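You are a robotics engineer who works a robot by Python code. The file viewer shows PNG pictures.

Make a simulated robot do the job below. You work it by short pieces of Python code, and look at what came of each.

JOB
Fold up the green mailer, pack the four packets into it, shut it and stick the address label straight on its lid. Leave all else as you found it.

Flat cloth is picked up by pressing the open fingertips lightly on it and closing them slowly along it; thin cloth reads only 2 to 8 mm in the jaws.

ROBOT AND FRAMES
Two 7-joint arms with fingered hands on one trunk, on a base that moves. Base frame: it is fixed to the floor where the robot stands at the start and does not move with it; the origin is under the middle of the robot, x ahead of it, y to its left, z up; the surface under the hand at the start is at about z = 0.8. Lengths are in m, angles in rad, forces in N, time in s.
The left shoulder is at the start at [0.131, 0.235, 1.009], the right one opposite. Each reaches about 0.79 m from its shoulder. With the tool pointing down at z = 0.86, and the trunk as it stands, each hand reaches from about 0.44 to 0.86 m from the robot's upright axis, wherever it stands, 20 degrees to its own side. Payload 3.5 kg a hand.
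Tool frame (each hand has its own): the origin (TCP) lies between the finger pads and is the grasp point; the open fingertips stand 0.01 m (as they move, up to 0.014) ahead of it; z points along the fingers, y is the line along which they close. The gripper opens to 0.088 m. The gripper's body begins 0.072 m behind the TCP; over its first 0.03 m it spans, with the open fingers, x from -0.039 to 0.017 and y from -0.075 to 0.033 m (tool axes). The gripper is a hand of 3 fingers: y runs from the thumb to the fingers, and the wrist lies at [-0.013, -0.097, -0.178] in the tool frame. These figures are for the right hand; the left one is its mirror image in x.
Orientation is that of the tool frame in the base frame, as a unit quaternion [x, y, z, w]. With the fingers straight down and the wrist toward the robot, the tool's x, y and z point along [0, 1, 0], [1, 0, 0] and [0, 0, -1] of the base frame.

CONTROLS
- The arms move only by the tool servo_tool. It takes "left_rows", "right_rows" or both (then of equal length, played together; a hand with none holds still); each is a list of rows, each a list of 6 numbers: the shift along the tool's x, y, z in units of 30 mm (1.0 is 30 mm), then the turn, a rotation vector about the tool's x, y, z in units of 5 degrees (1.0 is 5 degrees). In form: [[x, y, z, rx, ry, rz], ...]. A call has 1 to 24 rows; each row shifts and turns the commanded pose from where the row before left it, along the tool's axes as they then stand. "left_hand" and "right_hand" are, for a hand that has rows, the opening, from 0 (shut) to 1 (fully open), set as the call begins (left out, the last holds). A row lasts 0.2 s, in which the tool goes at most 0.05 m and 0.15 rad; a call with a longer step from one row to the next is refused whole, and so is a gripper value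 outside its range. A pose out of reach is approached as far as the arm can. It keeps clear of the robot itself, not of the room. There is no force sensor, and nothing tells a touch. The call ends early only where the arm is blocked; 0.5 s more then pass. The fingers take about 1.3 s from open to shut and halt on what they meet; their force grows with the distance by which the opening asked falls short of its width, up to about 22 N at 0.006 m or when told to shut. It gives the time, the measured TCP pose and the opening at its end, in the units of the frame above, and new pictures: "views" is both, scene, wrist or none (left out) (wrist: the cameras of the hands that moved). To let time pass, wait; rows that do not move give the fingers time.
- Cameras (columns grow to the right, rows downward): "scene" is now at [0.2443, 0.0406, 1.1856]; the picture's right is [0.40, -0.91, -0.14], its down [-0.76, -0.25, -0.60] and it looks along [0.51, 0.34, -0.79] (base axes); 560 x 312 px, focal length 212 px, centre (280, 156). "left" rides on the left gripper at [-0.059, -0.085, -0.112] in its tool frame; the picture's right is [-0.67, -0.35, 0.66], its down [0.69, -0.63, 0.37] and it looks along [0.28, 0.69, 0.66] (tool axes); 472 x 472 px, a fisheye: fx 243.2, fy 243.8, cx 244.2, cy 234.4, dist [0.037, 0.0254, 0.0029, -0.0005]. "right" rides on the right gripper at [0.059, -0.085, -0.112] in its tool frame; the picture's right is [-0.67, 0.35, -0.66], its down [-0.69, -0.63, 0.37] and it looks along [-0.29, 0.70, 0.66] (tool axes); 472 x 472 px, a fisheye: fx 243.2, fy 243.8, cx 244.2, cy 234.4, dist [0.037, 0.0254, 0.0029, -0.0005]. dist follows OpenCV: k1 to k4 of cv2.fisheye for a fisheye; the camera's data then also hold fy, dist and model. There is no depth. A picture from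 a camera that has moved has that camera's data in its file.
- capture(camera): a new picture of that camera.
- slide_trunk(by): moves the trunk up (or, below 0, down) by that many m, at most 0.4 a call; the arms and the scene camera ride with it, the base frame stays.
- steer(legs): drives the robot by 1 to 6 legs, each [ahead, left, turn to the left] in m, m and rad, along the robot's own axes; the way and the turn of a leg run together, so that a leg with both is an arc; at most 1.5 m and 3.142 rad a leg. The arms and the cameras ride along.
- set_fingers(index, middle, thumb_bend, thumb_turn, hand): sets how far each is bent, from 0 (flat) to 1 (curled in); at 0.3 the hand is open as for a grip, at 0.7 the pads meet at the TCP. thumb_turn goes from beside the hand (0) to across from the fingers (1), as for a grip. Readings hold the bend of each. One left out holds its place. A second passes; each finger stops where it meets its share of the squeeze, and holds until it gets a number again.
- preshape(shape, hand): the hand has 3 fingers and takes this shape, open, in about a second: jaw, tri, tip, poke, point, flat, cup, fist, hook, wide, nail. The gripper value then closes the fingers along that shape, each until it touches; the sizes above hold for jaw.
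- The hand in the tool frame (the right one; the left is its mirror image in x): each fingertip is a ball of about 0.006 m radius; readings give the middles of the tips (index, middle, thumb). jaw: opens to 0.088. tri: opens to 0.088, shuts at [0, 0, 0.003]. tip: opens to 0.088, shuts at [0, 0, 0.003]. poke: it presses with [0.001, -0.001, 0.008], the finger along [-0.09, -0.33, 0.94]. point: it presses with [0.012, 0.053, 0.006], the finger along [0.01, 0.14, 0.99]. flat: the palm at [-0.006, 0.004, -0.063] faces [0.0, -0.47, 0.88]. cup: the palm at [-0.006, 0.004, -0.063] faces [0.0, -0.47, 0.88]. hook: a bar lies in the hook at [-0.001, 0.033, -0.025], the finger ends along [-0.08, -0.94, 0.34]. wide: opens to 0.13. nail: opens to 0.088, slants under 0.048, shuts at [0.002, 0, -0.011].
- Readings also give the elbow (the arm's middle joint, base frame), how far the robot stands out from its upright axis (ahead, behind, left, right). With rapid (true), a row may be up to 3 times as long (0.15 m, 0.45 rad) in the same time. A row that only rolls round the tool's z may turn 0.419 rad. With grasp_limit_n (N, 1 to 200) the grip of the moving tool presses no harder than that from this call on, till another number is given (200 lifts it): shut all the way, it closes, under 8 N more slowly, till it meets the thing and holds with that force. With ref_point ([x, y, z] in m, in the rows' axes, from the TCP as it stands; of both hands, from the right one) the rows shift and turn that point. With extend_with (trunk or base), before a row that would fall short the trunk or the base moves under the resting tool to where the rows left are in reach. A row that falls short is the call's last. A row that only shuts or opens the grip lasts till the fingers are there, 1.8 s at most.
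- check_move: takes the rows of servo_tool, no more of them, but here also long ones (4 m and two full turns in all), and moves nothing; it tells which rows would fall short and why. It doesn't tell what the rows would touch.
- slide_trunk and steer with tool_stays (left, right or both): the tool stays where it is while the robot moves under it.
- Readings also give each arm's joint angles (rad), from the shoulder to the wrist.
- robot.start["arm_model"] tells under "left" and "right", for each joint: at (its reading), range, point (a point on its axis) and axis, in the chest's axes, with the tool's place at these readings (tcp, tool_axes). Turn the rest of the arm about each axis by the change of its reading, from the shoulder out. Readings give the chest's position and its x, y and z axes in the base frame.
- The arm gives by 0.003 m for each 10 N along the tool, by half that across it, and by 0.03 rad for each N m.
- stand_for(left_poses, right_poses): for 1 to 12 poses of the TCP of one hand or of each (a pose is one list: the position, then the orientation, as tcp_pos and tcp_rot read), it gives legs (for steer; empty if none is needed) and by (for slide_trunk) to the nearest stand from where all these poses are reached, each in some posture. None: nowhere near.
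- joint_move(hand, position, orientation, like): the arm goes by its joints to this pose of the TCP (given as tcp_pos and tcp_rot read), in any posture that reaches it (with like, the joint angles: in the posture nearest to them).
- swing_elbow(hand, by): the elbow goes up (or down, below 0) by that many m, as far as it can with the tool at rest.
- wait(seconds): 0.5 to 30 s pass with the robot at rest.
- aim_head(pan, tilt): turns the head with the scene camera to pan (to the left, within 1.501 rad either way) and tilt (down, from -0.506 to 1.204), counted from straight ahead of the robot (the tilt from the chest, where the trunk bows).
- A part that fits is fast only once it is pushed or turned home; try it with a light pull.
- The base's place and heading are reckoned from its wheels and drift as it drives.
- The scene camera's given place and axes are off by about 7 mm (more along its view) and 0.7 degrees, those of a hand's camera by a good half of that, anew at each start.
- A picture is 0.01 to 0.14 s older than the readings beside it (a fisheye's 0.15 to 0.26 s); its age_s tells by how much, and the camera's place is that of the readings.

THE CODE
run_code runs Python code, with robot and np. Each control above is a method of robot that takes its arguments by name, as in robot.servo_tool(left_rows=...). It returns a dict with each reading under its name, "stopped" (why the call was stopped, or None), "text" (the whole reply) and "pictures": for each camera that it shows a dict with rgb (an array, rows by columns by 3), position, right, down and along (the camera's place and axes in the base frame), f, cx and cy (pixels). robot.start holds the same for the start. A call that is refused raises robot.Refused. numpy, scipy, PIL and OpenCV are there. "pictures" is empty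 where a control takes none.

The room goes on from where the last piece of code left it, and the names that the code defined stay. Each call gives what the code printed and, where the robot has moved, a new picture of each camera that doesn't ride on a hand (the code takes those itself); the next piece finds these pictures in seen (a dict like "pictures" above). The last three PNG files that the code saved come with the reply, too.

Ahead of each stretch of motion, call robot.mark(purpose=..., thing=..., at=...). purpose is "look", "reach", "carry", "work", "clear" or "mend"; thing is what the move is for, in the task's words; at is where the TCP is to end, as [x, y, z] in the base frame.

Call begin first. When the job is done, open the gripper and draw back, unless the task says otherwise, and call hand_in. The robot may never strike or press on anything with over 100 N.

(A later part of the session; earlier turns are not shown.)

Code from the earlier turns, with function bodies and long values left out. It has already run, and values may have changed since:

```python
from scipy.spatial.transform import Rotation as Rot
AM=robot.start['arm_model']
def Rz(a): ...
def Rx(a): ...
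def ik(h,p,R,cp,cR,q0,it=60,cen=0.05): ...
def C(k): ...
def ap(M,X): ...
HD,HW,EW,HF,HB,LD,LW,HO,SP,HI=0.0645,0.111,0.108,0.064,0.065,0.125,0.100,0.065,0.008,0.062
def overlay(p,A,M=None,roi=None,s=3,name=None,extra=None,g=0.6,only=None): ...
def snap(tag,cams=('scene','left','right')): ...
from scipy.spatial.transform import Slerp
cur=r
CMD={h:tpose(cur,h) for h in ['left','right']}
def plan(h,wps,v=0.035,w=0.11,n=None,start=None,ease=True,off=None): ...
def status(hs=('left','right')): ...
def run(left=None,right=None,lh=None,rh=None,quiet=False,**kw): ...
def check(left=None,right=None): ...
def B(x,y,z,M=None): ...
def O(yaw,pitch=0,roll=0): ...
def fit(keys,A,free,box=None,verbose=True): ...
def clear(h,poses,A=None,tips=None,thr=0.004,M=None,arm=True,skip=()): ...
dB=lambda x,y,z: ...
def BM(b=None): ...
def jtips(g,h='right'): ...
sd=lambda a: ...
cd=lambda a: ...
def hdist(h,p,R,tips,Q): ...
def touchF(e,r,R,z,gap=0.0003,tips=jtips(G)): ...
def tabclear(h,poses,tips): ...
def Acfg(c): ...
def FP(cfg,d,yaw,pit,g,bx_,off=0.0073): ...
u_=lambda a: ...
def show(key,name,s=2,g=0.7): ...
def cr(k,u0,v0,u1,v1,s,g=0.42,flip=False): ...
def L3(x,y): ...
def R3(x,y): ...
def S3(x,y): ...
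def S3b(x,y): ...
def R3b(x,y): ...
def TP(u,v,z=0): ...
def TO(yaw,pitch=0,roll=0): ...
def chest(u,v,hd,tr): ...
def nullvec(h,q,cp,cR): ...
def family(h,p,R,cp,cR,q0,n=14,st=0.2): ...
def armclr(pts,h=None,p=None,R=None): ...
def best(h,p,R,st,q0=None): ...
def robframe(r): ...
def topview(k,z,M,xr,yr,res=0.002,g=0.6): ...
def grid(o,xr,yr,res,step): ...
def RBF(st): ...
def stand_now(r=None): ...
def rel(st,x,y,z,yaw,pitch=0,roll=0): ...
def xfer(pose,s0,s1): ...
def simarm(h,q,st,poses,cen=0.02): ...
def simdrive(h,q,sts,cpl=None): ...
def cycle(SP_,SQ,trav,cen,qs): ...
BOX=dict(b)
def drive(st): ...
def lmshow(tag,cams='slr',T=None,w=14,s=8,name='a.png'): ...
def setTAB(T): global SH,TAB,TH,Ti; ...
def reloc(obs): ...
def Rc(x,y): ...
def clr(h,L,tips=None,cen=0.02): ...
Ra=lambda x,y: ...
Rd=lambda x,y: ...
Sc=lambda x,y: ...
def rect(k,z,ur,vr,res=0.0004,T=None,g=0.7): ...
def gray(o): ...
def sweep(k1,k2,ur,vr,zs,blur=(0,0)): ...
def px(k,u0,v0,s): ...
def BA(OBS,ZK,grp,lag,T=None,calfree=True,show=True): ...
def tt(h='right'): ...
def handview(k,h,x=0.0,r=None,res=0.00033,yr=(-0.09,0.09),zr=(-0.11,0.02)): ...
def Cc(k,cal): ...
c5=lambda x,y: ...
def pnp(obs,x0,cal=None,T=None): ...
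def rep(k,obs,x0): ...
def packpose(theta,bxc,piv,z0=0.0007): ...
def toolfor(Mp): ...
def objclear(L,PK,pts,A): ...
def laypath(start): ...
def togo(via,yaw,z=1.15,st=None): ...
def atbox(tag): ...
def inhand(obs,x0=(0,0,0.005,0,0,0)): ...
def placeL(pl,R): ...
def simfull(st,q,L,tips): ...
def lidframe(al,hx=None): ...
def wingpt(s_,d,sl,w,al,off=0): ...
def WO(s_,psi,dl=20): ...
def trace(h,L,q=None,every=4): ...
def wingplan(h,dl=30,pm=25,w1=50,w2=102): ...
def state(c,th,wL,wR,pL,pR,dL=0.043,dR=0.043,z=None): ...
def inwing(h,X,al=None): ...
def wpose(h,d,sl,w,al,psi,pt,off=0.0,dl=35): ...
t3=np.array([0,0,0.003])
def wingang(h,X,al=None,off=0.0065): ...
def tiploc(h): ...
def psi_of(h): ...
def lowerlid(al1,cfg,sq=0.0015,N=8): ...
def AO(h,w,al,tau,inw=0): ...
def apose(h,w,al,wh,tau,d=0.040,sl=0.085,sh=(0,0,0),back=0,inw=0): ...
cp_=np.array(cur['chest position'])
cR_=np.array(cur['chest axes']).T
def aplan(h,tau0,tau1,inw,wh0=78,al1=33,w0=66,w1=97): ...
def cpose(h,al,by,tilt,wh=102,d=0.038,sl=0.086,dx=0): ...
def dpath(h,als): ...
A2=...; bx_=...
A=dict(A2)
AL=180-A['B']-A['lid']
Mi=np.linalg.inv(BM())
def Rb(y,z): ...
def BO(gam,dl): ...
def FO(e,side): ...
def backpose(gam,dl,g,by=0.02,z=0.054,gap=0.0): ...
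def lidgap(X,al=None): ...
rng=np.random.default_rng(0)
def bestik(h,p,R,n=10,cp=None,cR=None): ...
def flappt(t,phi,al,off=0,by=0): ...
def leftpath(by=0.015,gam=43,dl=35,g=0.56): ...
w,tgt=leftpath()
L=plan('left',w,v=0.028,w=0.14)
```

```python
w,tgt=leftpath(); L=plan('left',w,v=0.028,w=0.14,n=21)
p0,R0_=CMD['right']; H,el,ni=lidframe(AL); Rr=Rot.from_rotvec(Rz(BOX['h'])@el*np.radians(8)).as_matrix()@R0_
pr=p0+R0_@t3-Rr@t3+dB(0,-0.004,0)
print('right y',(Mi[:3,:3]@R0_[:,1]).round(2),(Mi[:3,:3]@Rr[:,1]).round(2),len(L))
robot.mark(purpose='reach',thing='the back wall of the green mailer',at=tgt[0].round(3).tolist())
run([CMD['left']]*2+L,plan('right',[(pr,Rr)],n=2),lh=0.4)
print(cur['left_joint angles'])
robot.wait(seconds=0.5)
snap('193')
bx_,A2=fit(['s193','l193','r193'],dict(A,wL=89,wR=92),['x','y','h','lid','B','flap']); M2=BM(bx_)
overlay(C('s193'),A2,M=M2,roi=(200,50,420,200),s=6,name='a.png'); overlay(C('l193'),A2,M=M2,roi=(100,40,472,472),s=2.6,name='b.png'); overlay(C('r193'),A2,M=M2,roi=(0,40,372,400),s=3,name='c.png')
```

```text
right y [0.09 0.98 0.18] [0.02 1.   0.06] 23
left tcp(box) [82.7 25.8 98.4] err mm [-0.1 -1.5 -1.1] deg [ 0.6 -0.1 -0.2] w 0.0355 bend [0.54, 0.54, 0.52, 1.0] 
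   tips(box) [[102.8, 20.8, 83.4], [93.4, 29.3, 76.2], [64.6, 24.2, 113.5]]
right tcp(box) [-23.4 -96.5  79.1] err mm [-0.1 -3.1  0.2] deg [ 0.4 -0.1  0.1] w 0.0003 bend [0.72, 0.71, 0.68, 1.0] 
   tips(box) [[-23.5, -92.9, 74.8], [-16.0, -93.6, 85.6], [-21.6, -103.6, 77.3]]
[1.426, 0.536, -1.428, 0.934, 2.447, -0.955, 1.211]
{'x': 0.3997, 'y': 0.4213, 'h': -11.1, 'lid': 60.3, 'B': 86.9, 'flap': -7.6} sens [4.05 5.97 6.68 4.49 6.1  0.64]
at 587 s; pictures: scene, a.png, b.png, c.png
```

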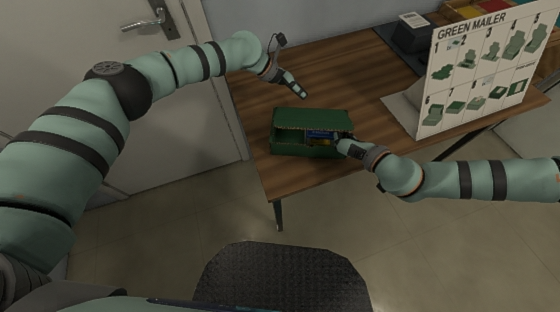

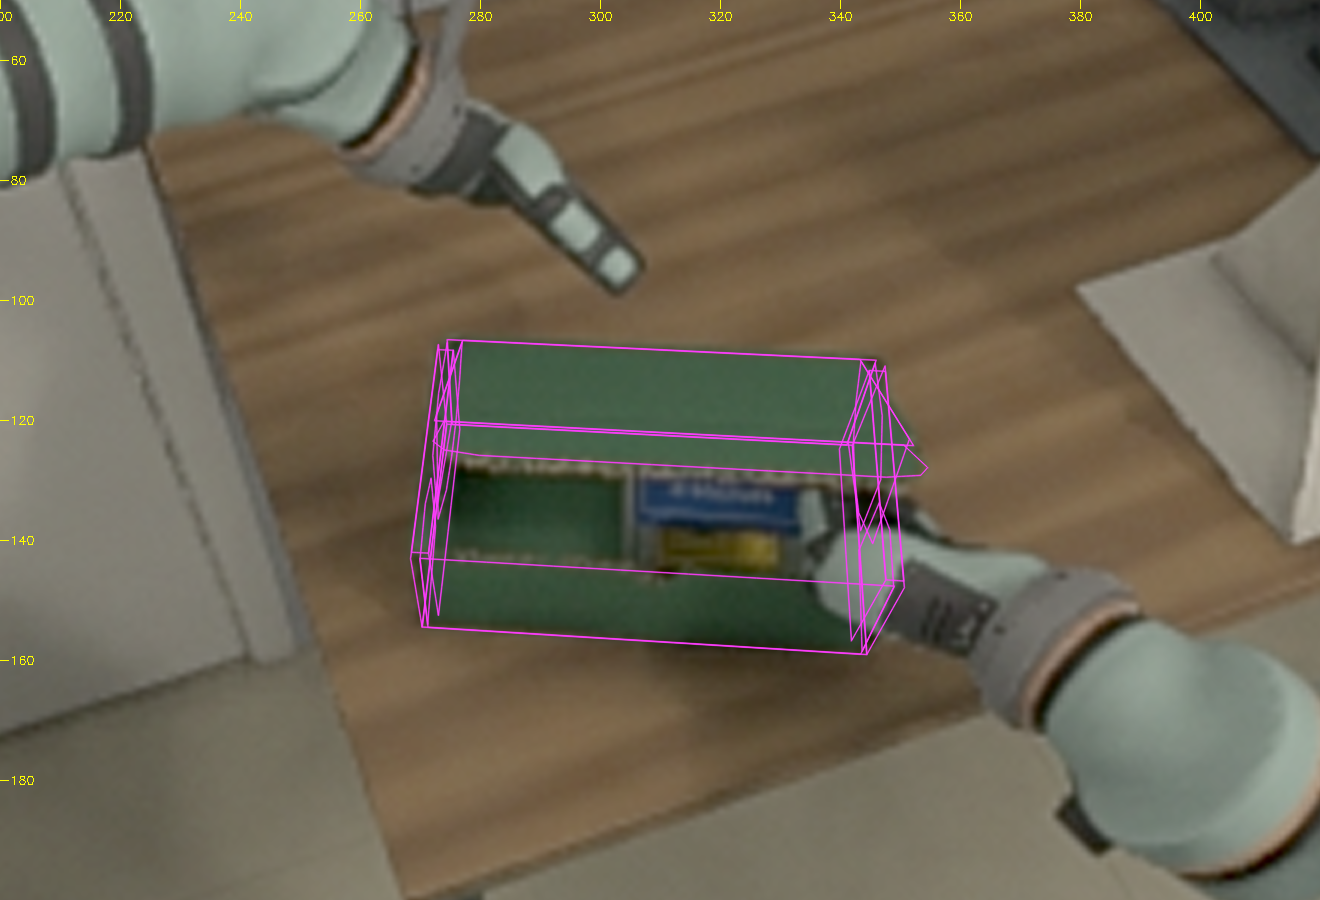

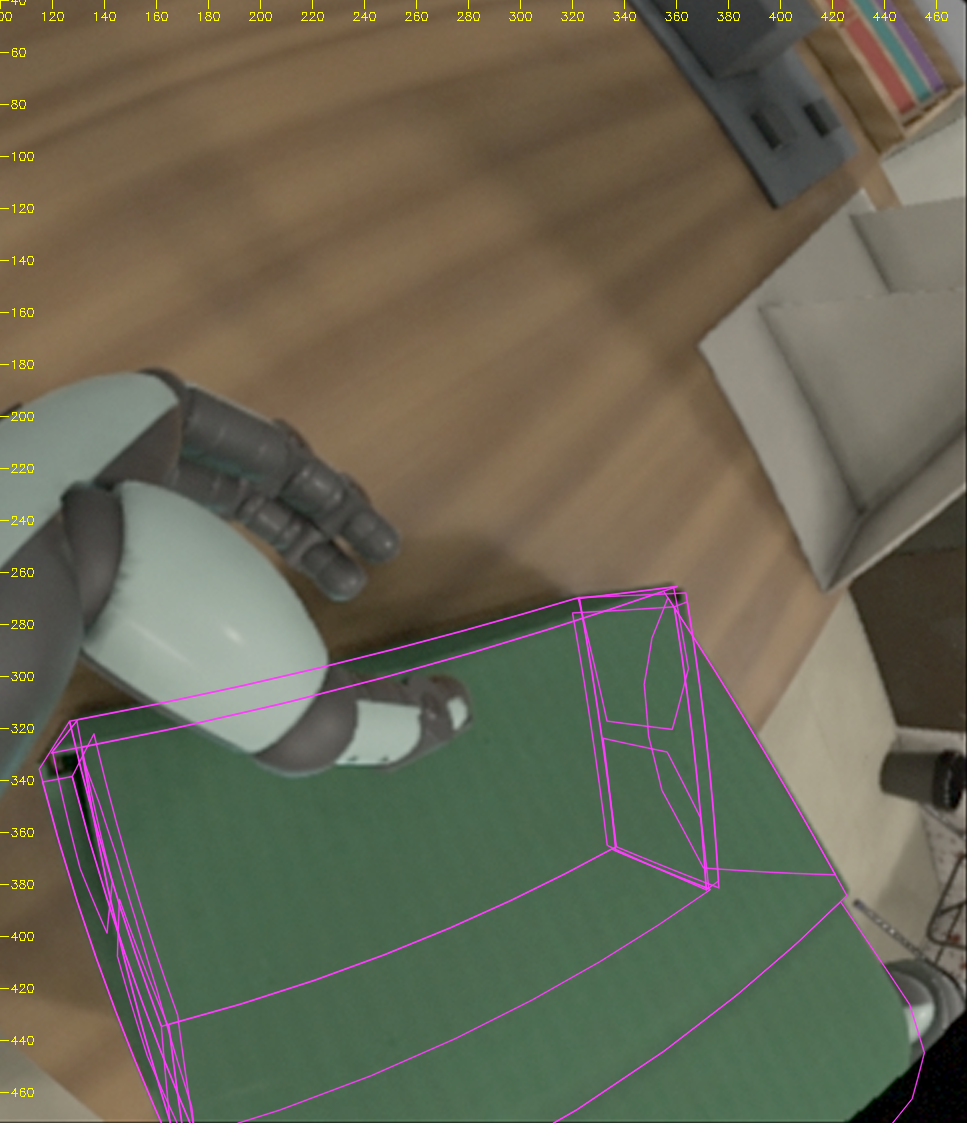

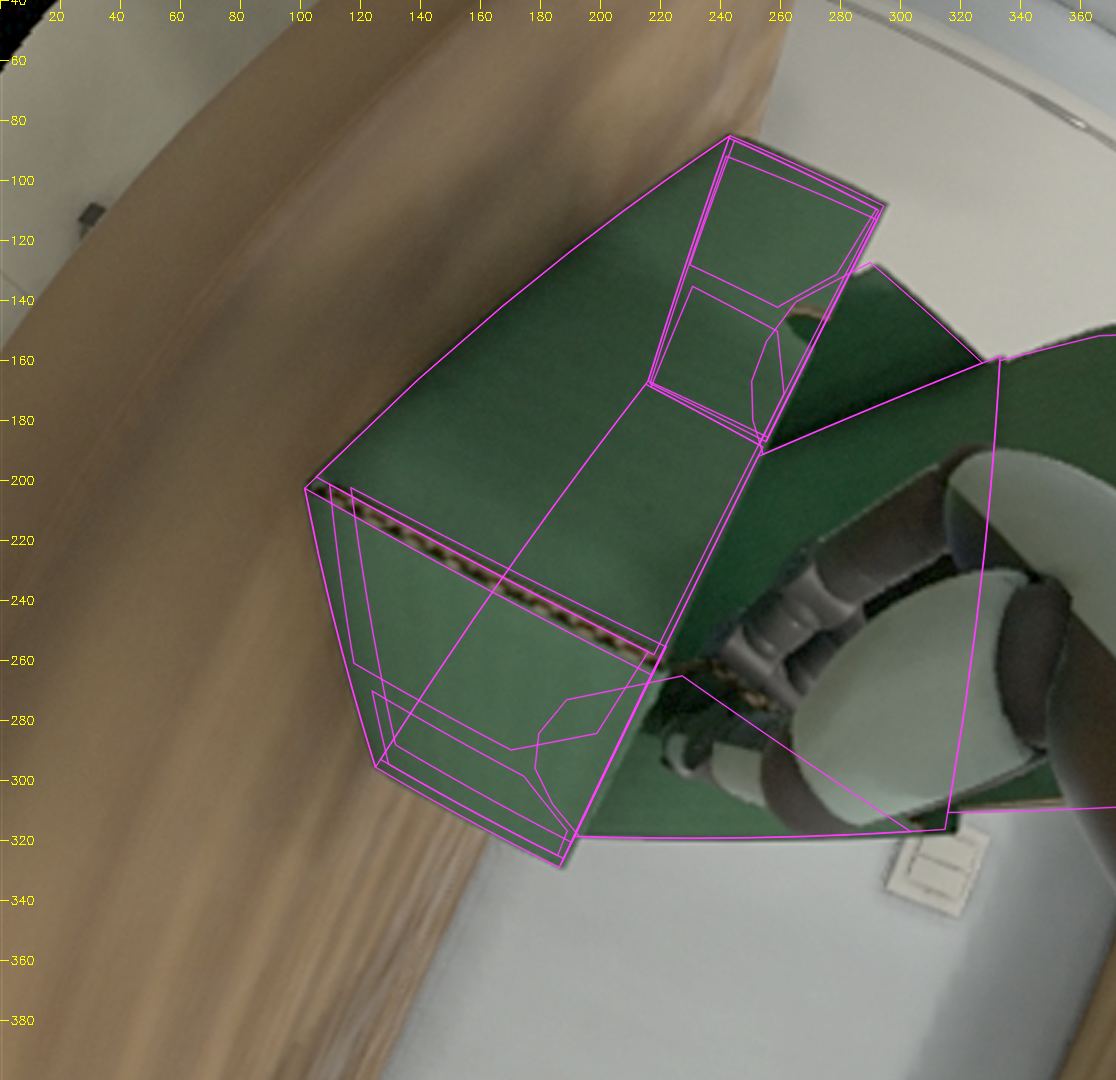

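```python
BOX.update(bx_); A=dict(A2); AL=180-A['B']-A['lid']; Mi=np.linalg.inv(BM()); print(AL)
gL=0.56
pT,RT=backpose(43,35,gL,by=0.012,z=0.053,gap=0.0015); tp=np.array(jtips(gL,'left'))
print([(ap(Mi,pT+RT@t)*1000).round(0).tolist() for t in tp],'thumb gap at 40 deg',lidgap(pT+RT@tp[2],40))
LL=plan('left',[(pT+dB(0.008,0.003,0.005),RT),(pT,RT)],v=0.015,n=5)
p0,R0_=CMD['right']; Rf=FO(22,18); pg=B(*flappt(0.048,-3,37,0,0.008))-Rf@t3
sl=Slerp([0,1],Rot.from_matrix([R0_,Rf]))
w=[(p0-R0_[:,2]*0.04+dB(0,0,0.002),R0_),(B(-0.105,-0.085,0.118),sl([0.2]).as_matrix()[0]),(B(-0.122,-0.04,0.16),sl([0.7]).as_matrix()[0]),(pg-Rf[:,2]*0.028,Rf)]
LR=plan('right',w,v=0.028,w=0.14); print(len(LR))
trace('right',LR,every=3)
for al in (33,40): clear('right',LR[2:],dict(A,lid=180-A['B']-al,flap=-4),tips=jtips(0.45),thr=0.012)
arc=[(B(*flappt(0.048,ph,39,0,0.008))-FO(e,18)@t3,FO(e,18)) for ph,e in [(20,10),(45,8),(72,9)]]
check(right=LR+plan('right',[(pg,Rf)]+arc,start=LR[-1],v=0.02)); clear('right',arc,dict(A,lid=180-A['B']-39,flap=72),tips=jtips(0.03),thr=0.02,skip=('flap',))
```

```text
32.83083405809482
[[84.0, 4.0, 62.0], [76.0, 12.0, 53.0], [36.0, 8.0, 101.0]] thumb gap at 40 deg (np.float64(0.0466), np.float64(0.0064))
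14
    ([1.1, 1.1, -1.7, 2.2, -0.5, -0.9, 1.0], np.float64(0.0), [-0.26, -0.42, 0.31])
    ([0.9, 1.2, -1.5, 2.4, -0.6, -1.0, 1.1], np.float64(0.0), [-0.31, -0.45, 0.29])
    ([0.6, 1.1, -1.3, 2.4, -0.7, -1.1, 1.4], np.float64(0.0), [-0.34, -0.44, 0.24])
    ([0.5, 0.9, -1.2, 2.4, -0.8, -1.1, 1.7], np.float64(0.0), [-0.36, -0.41, 0.18])
    ([0.4, 0.6, -1.1, 2.3, -0.9, -1.2, 1.9], np.float64(0.0), [-0.38, -0.35, 0.12])
    ([0.3, 0.6, -1.0, 2.3, -0.9, -1.2, 1.9], np.float64(0.0), [-0.38, -0.34, 0.11])
right n 12 joint margin 0.09 ikerr 0.0000 {}
right n 12 joint margin 0.09 ikerr 0.0000 {}
right every row is in reach
right fingertips at the last pose, as now bent (base frame): [[0.331, 0.446, 0.923], [0.334, 0.434, 0.923], [0.33, 0.442, 0.914]]
right n 3 joint margin 0.49 ikerr 0.0000 {}
at 587 s; pictures: scene
```

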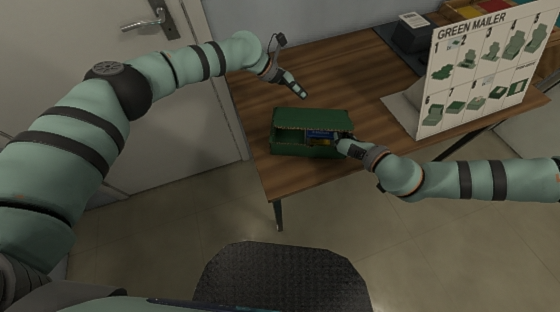

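```python
robot.mark(purpose='reach',thing='the back wall and lid of the green mailer',at=pT.round(3).tolist())
run(left=LL,lh=gL)
robot.mark(purpose='reach',thing='the lid flap of the green mailer',at=pg.round(3).tolist())
run(right=[CMD['right']]*2+LR+LR[-1:],rh=0.45)
status(['left'])
snap('194')
bx_,A2=fit(['s194','l194','r194'],dict(A,wL=89,wR=89,flap=-3),['x','y','h','lid','flap']); M2=BM(bx_)
overlay(C('s194'),A2,M=M2,roi=(200,50,420,200),s=6,name='a.png'); overlay(C('l194'),A2,M=M2,roi=(60,140,472,472),s=2.8,name='b.png'); overlay(C('r194'),A2,M=M2,roi=(0,100,400,472),s=2.8,name='c.png')
```

```text
left tcp(box) [59.9  7.3 79.4] err mm [-0.1 -2.  -1.1] deg [ 0.2 -0.1  0. ] w 0.0472 bend [0.48, 0.48, 0.5, 1.0] 
   tips(box) [[83.8, 2.0, 60.7], [75.5, 10.8, 52.7], [36.3, 5.7, 99.3]]
right tcp(box) [-97.3  -2.2 182.5] err mm [-1.4 -0.6 -0.6] deg [0.  0.3 0.3] w 0.0398 bend [0.53, 0.52, 0.52, 1.0] 
   tips(box) [[-86.8, 3.1, 205.8], [-82.7, -9.4, 203.8], [-105.8, -1.5, 157.1]]
left tcp(box) [59.4  7.8 80.2] err mm [-0.6 -1.5 -0.3] deg [ 0.2 -0.   0.1] w 0.048 bend [0.48, 0.48, 0.5, 1.0] 
   tips(box) [[83.2, 2.6, 61.5], [74.9, 11.4, 53.5], [35.9, 6.2, 100.1]]
{'x': 0.3992, 'y': 0.4213, 'h': -12.1, 'lid': 54.3, 'flap': -1.5} sens [4.69 5.76 5.56 7.39 1.55]
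at 594 s; pictures: scene, a.png, b.png, c.png
```

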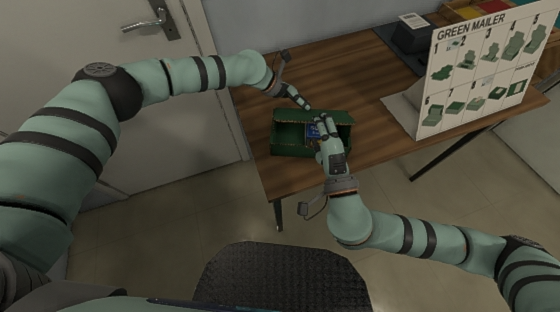

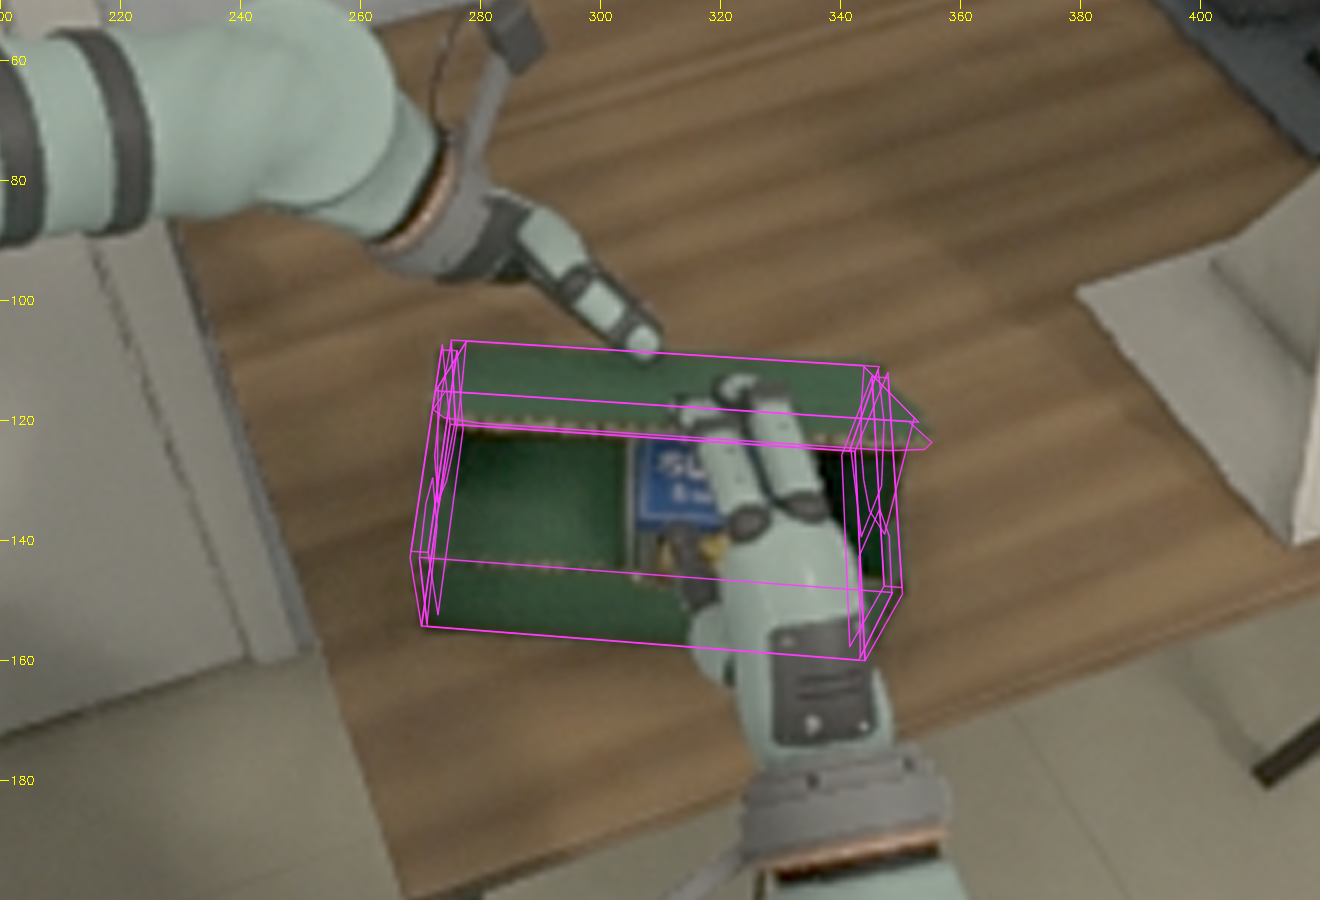

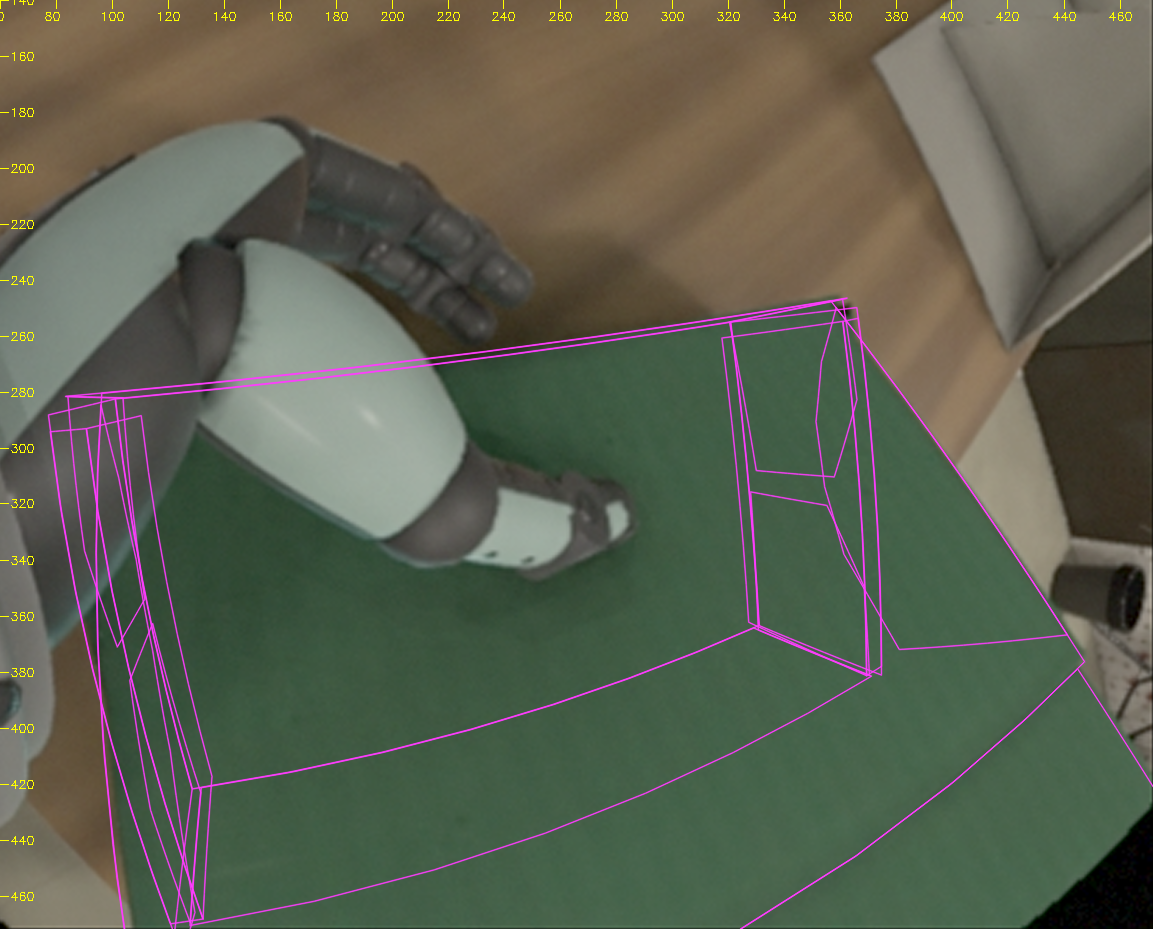

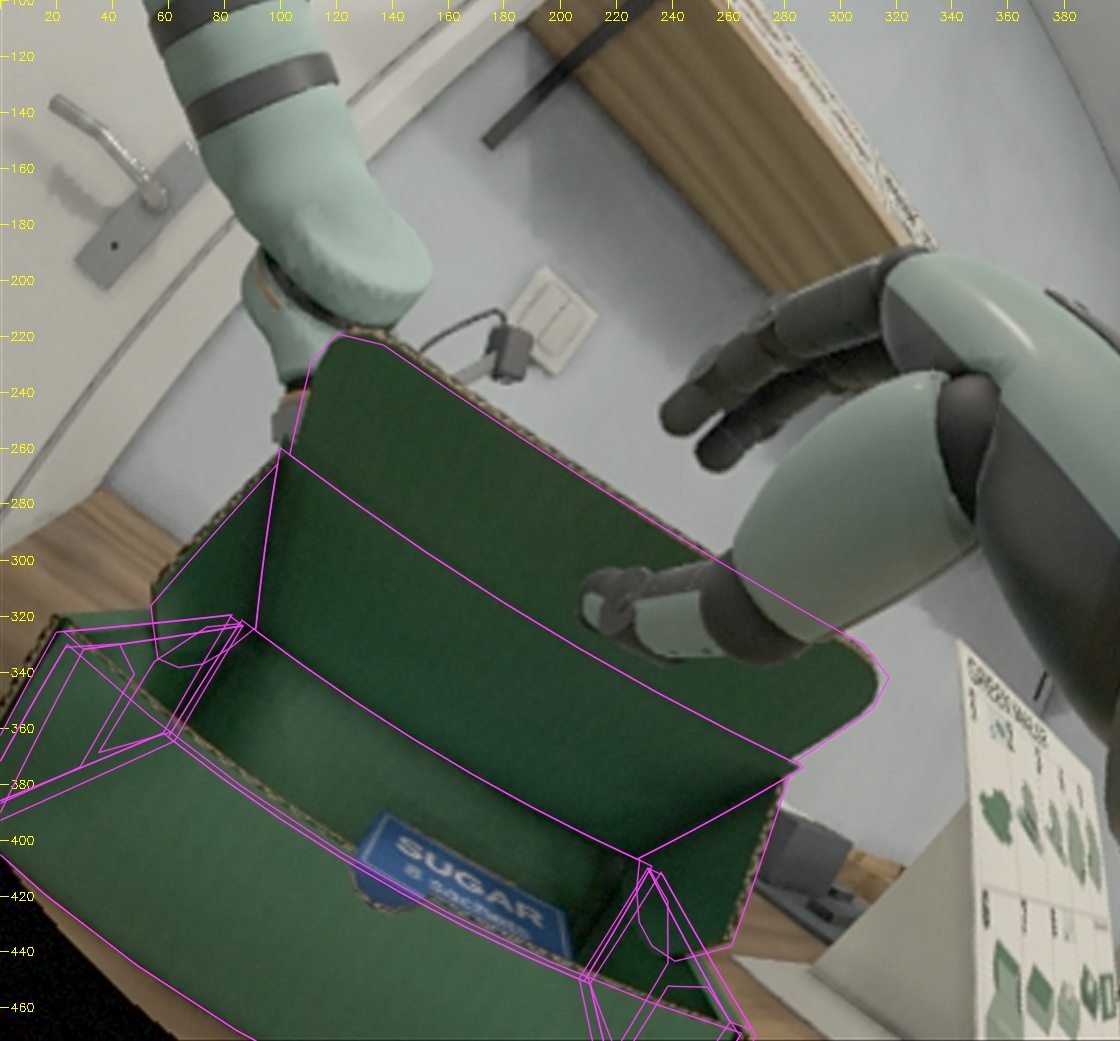

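```python
BOX.update(bx_); A=dict(A2); AL=180-A['B']-A['lid']; Mi=np.linalg.inv(BM()); print(AL)
def fpose(t,phi,al,e,dx=0,side=18,by=0.008):
    R=FO(e,side); return (B(*(flappt(t,phi,al,0,by)+np.array([dx,0,0])))-R@t3,R)
g=fpose(0.048,-1.5,AL,21)
run(right=plan('right',[g],v=0.012,n=3),rh=0.25,quiet=True)
run(right=[CMD['right']],rh=0.0)
if cur['right_gripper_width']<0.005:
    L=plan('right',[fpose(0.048,10,38.5,13,0.003),fpose(0.048,23,38,9,0.005),fpose(0.048,38,37.5,8,0.006)],n=5)
    robot.mark(purpose='work',thing='the lid flap of the green mailer',at=L[-1][0].round(3).tolist())
    run(right=L+L[-1:]); status(['left'])
snap('195')
bx_,A2=fit(['s195','l195','r195'],dict(A,flap=35),['x','y','h','lid','flap']); M2=BM(bx_)
overlay(C('s195'),A2,M=M2,roi=(200,50,420,200),s=6,name='a.png'); overlay(C('l195'),A2,M=M2,roi=(60,140,472,472),s=2.8,name='b.png'); overlay(C('r195'),A2,M=M2,roi=(0,100,400,472),s=2.8,name='c.png')
```

```text
38.753194098776646
right tcp(box) [-69.2   7.7 177.3] err mm [-0.4  0.6  1. ] deg [0.  0.3 0.3] w 0.0072 bend [0.71, 0.7, 0.67, 1.0] 
   tips(box) [[-66.8, 11.7, 184.0], [-61.4, -2.3, 179.0], [-71.2, 8.2, 173.8]]
{'x': 0.3967, 'y': 0.4219, 'h': -12.8, 'lid': 51.6, 'flap': 14.0} sens [4.28 6.16 4.74 7.78 2.29]
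at 596 s; pictures: scene, a.png, b.png, c.png
```

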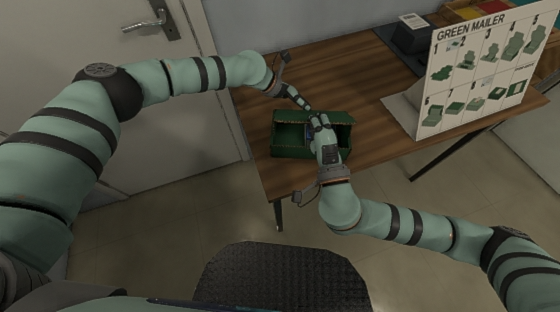

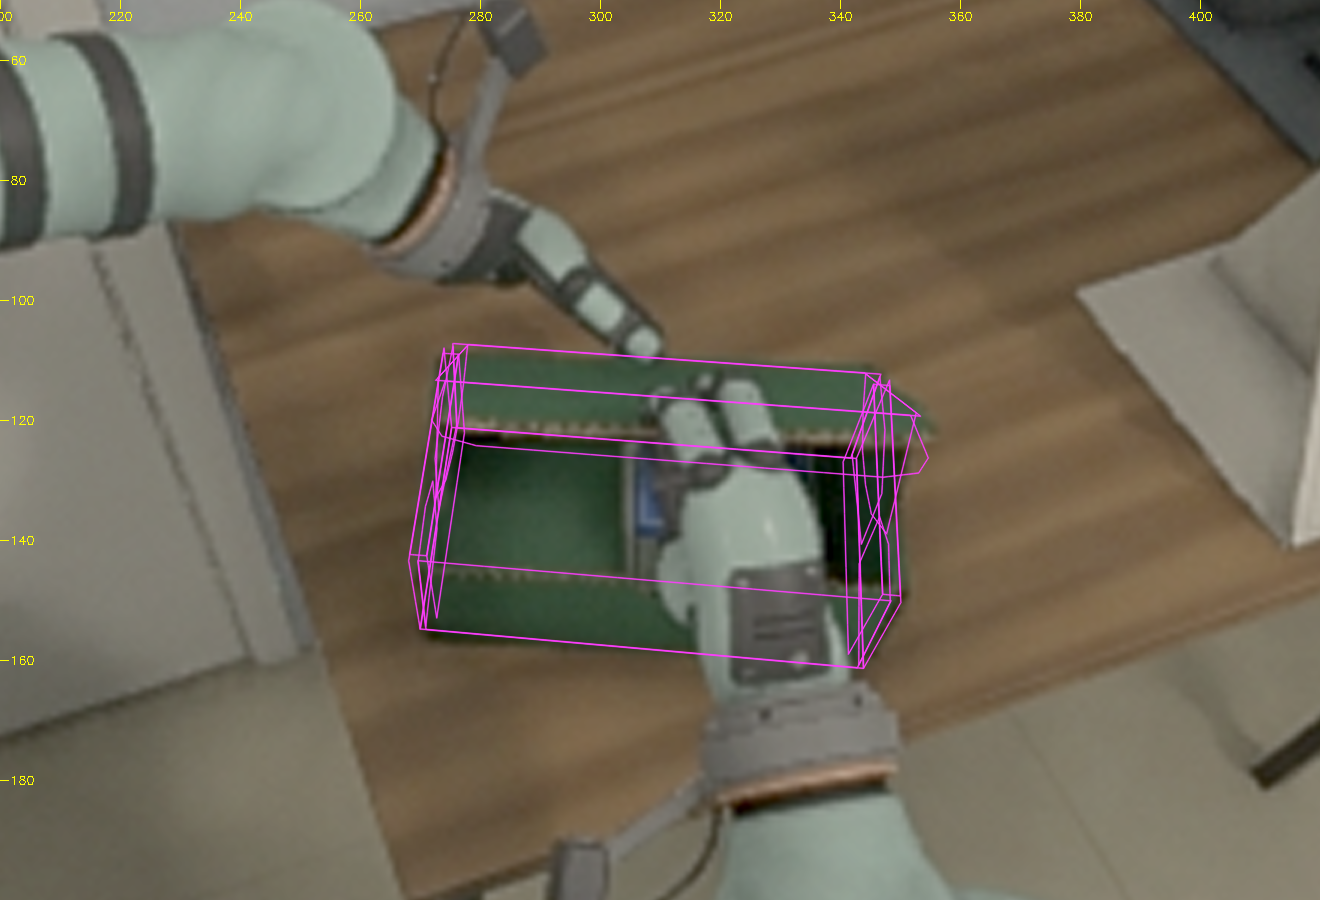

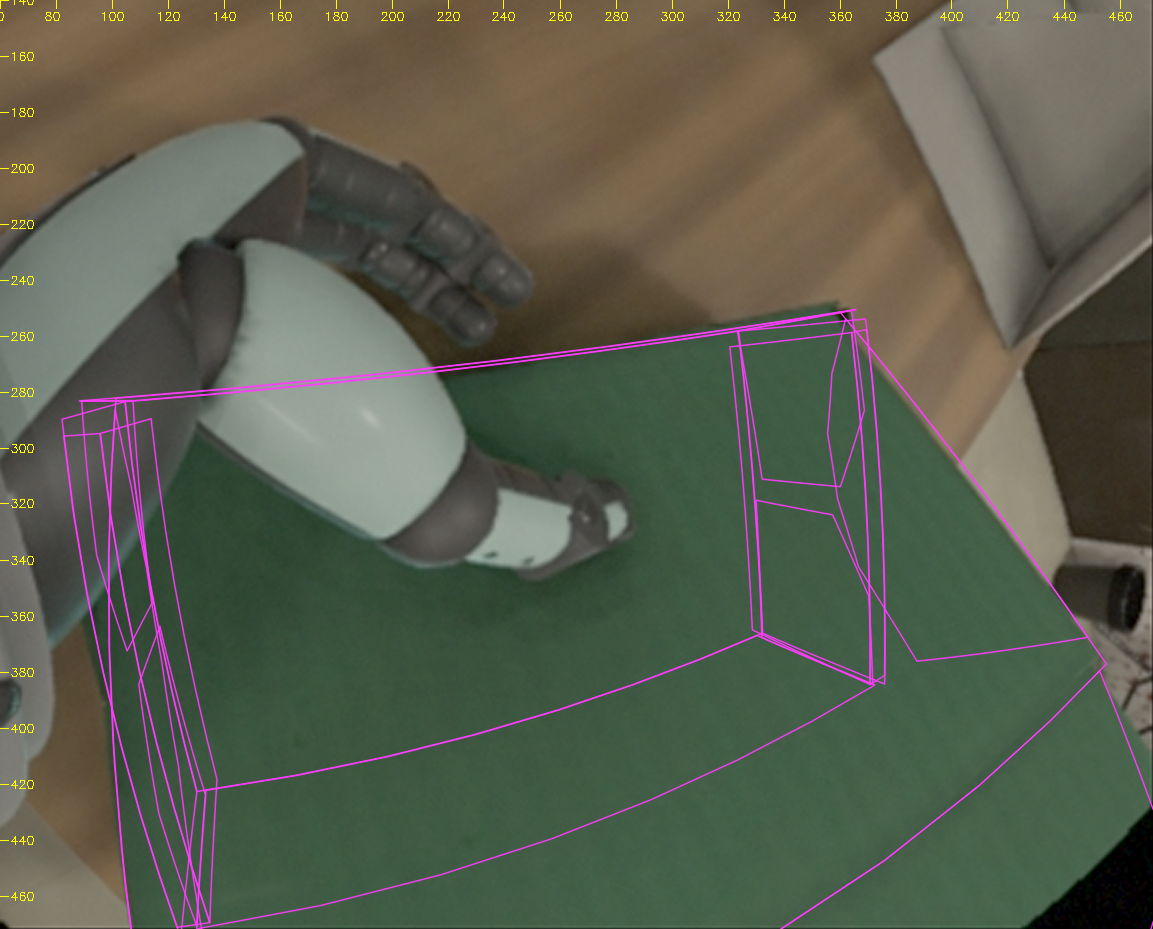

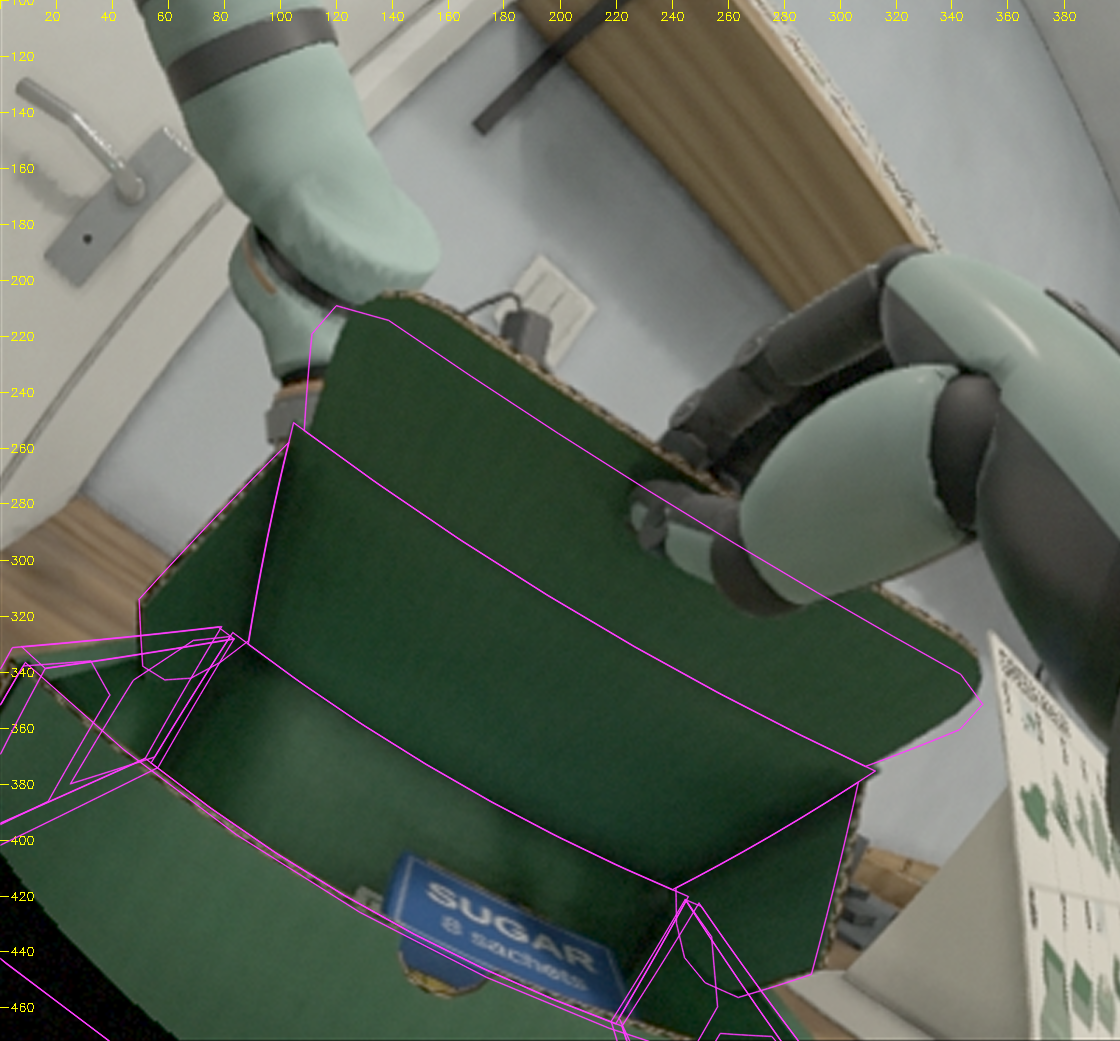

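```python
L=plan('right',[fpose(0.048,10,38.5,13,0.003),fpose(0.048,23,38,9,0.005),fpose(0.048,38,37.5,8,0.006)],n=5)
robot.mark(purpose='work',thing='the lid flap of the green mailer',at=L[-1][0].round(3).tolist())
run(right=L+L[-1:]); status(['left'])
snap('196')
bx_,A2=fit(['s196','l196','r196'],dict(A,flap=30),['x','y','h','lid','flap']); bx_,A2=fit(['s196','l196','r196'],A2,['x','y','z','h','ry','lid','flap','B'],box=bx_); M2=BM(bx_)
overlay(C('s196'),A2,M=M2,roi=(200,50,420,200),s=6,name='a.png'); overlay(C('l196'),A2,M=M2,roi=(60,140,472,472),s=2.8,name='b.png'); overlay(C('r196'),A2,M=M2,roi=(0,100,400,472),s=2.8,name='c.png')
```

```text
right tcp(box) [-79.1   6.8 143.2] err mm [-3.2 -0.3  1.1] deg [ 0.1 -0.3  0.2] w 0.0067 bend [0.71, 0.7, 0.67, 1.0] 
   tips(box) [[-78.2, 9.5, 149.3], [-74.0, 1.4, 147.4], [-80.3, 9.1, 139.2]]
left tcp(box) [61.   9.1 81.5] err mm [ 0.6 -1.3  1. ] deg [ 0.1 -0.4  0.2] w 0.0497 bend [0.48, 0.45, 0.49, 1.0] 
   tips(box) [[85.1, 4.3, 62.9], [78.7, 12.2, 52.2], [37.4, 7.3, 101.3]]
{'x': 0.4061, 'y': 0.4182, 'h': -12.4, 'lid': 65.5, 'flap': 2.1} sens [4.4  5.76 5.43 7.54 2.08]
{'x': 0.4063, 'y': 0.4181, 'z': 0.7995, 'h': -12.9, 'ry': 1.3, 'lid': 63.7, 'flap': 3.1, 'B': 88.1} sens [4.49 5.81 5.27 5.69 7.71 7.54 1.8  9.22]
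at 598 s; pictures: scene, a.png, b.png, c.png
```

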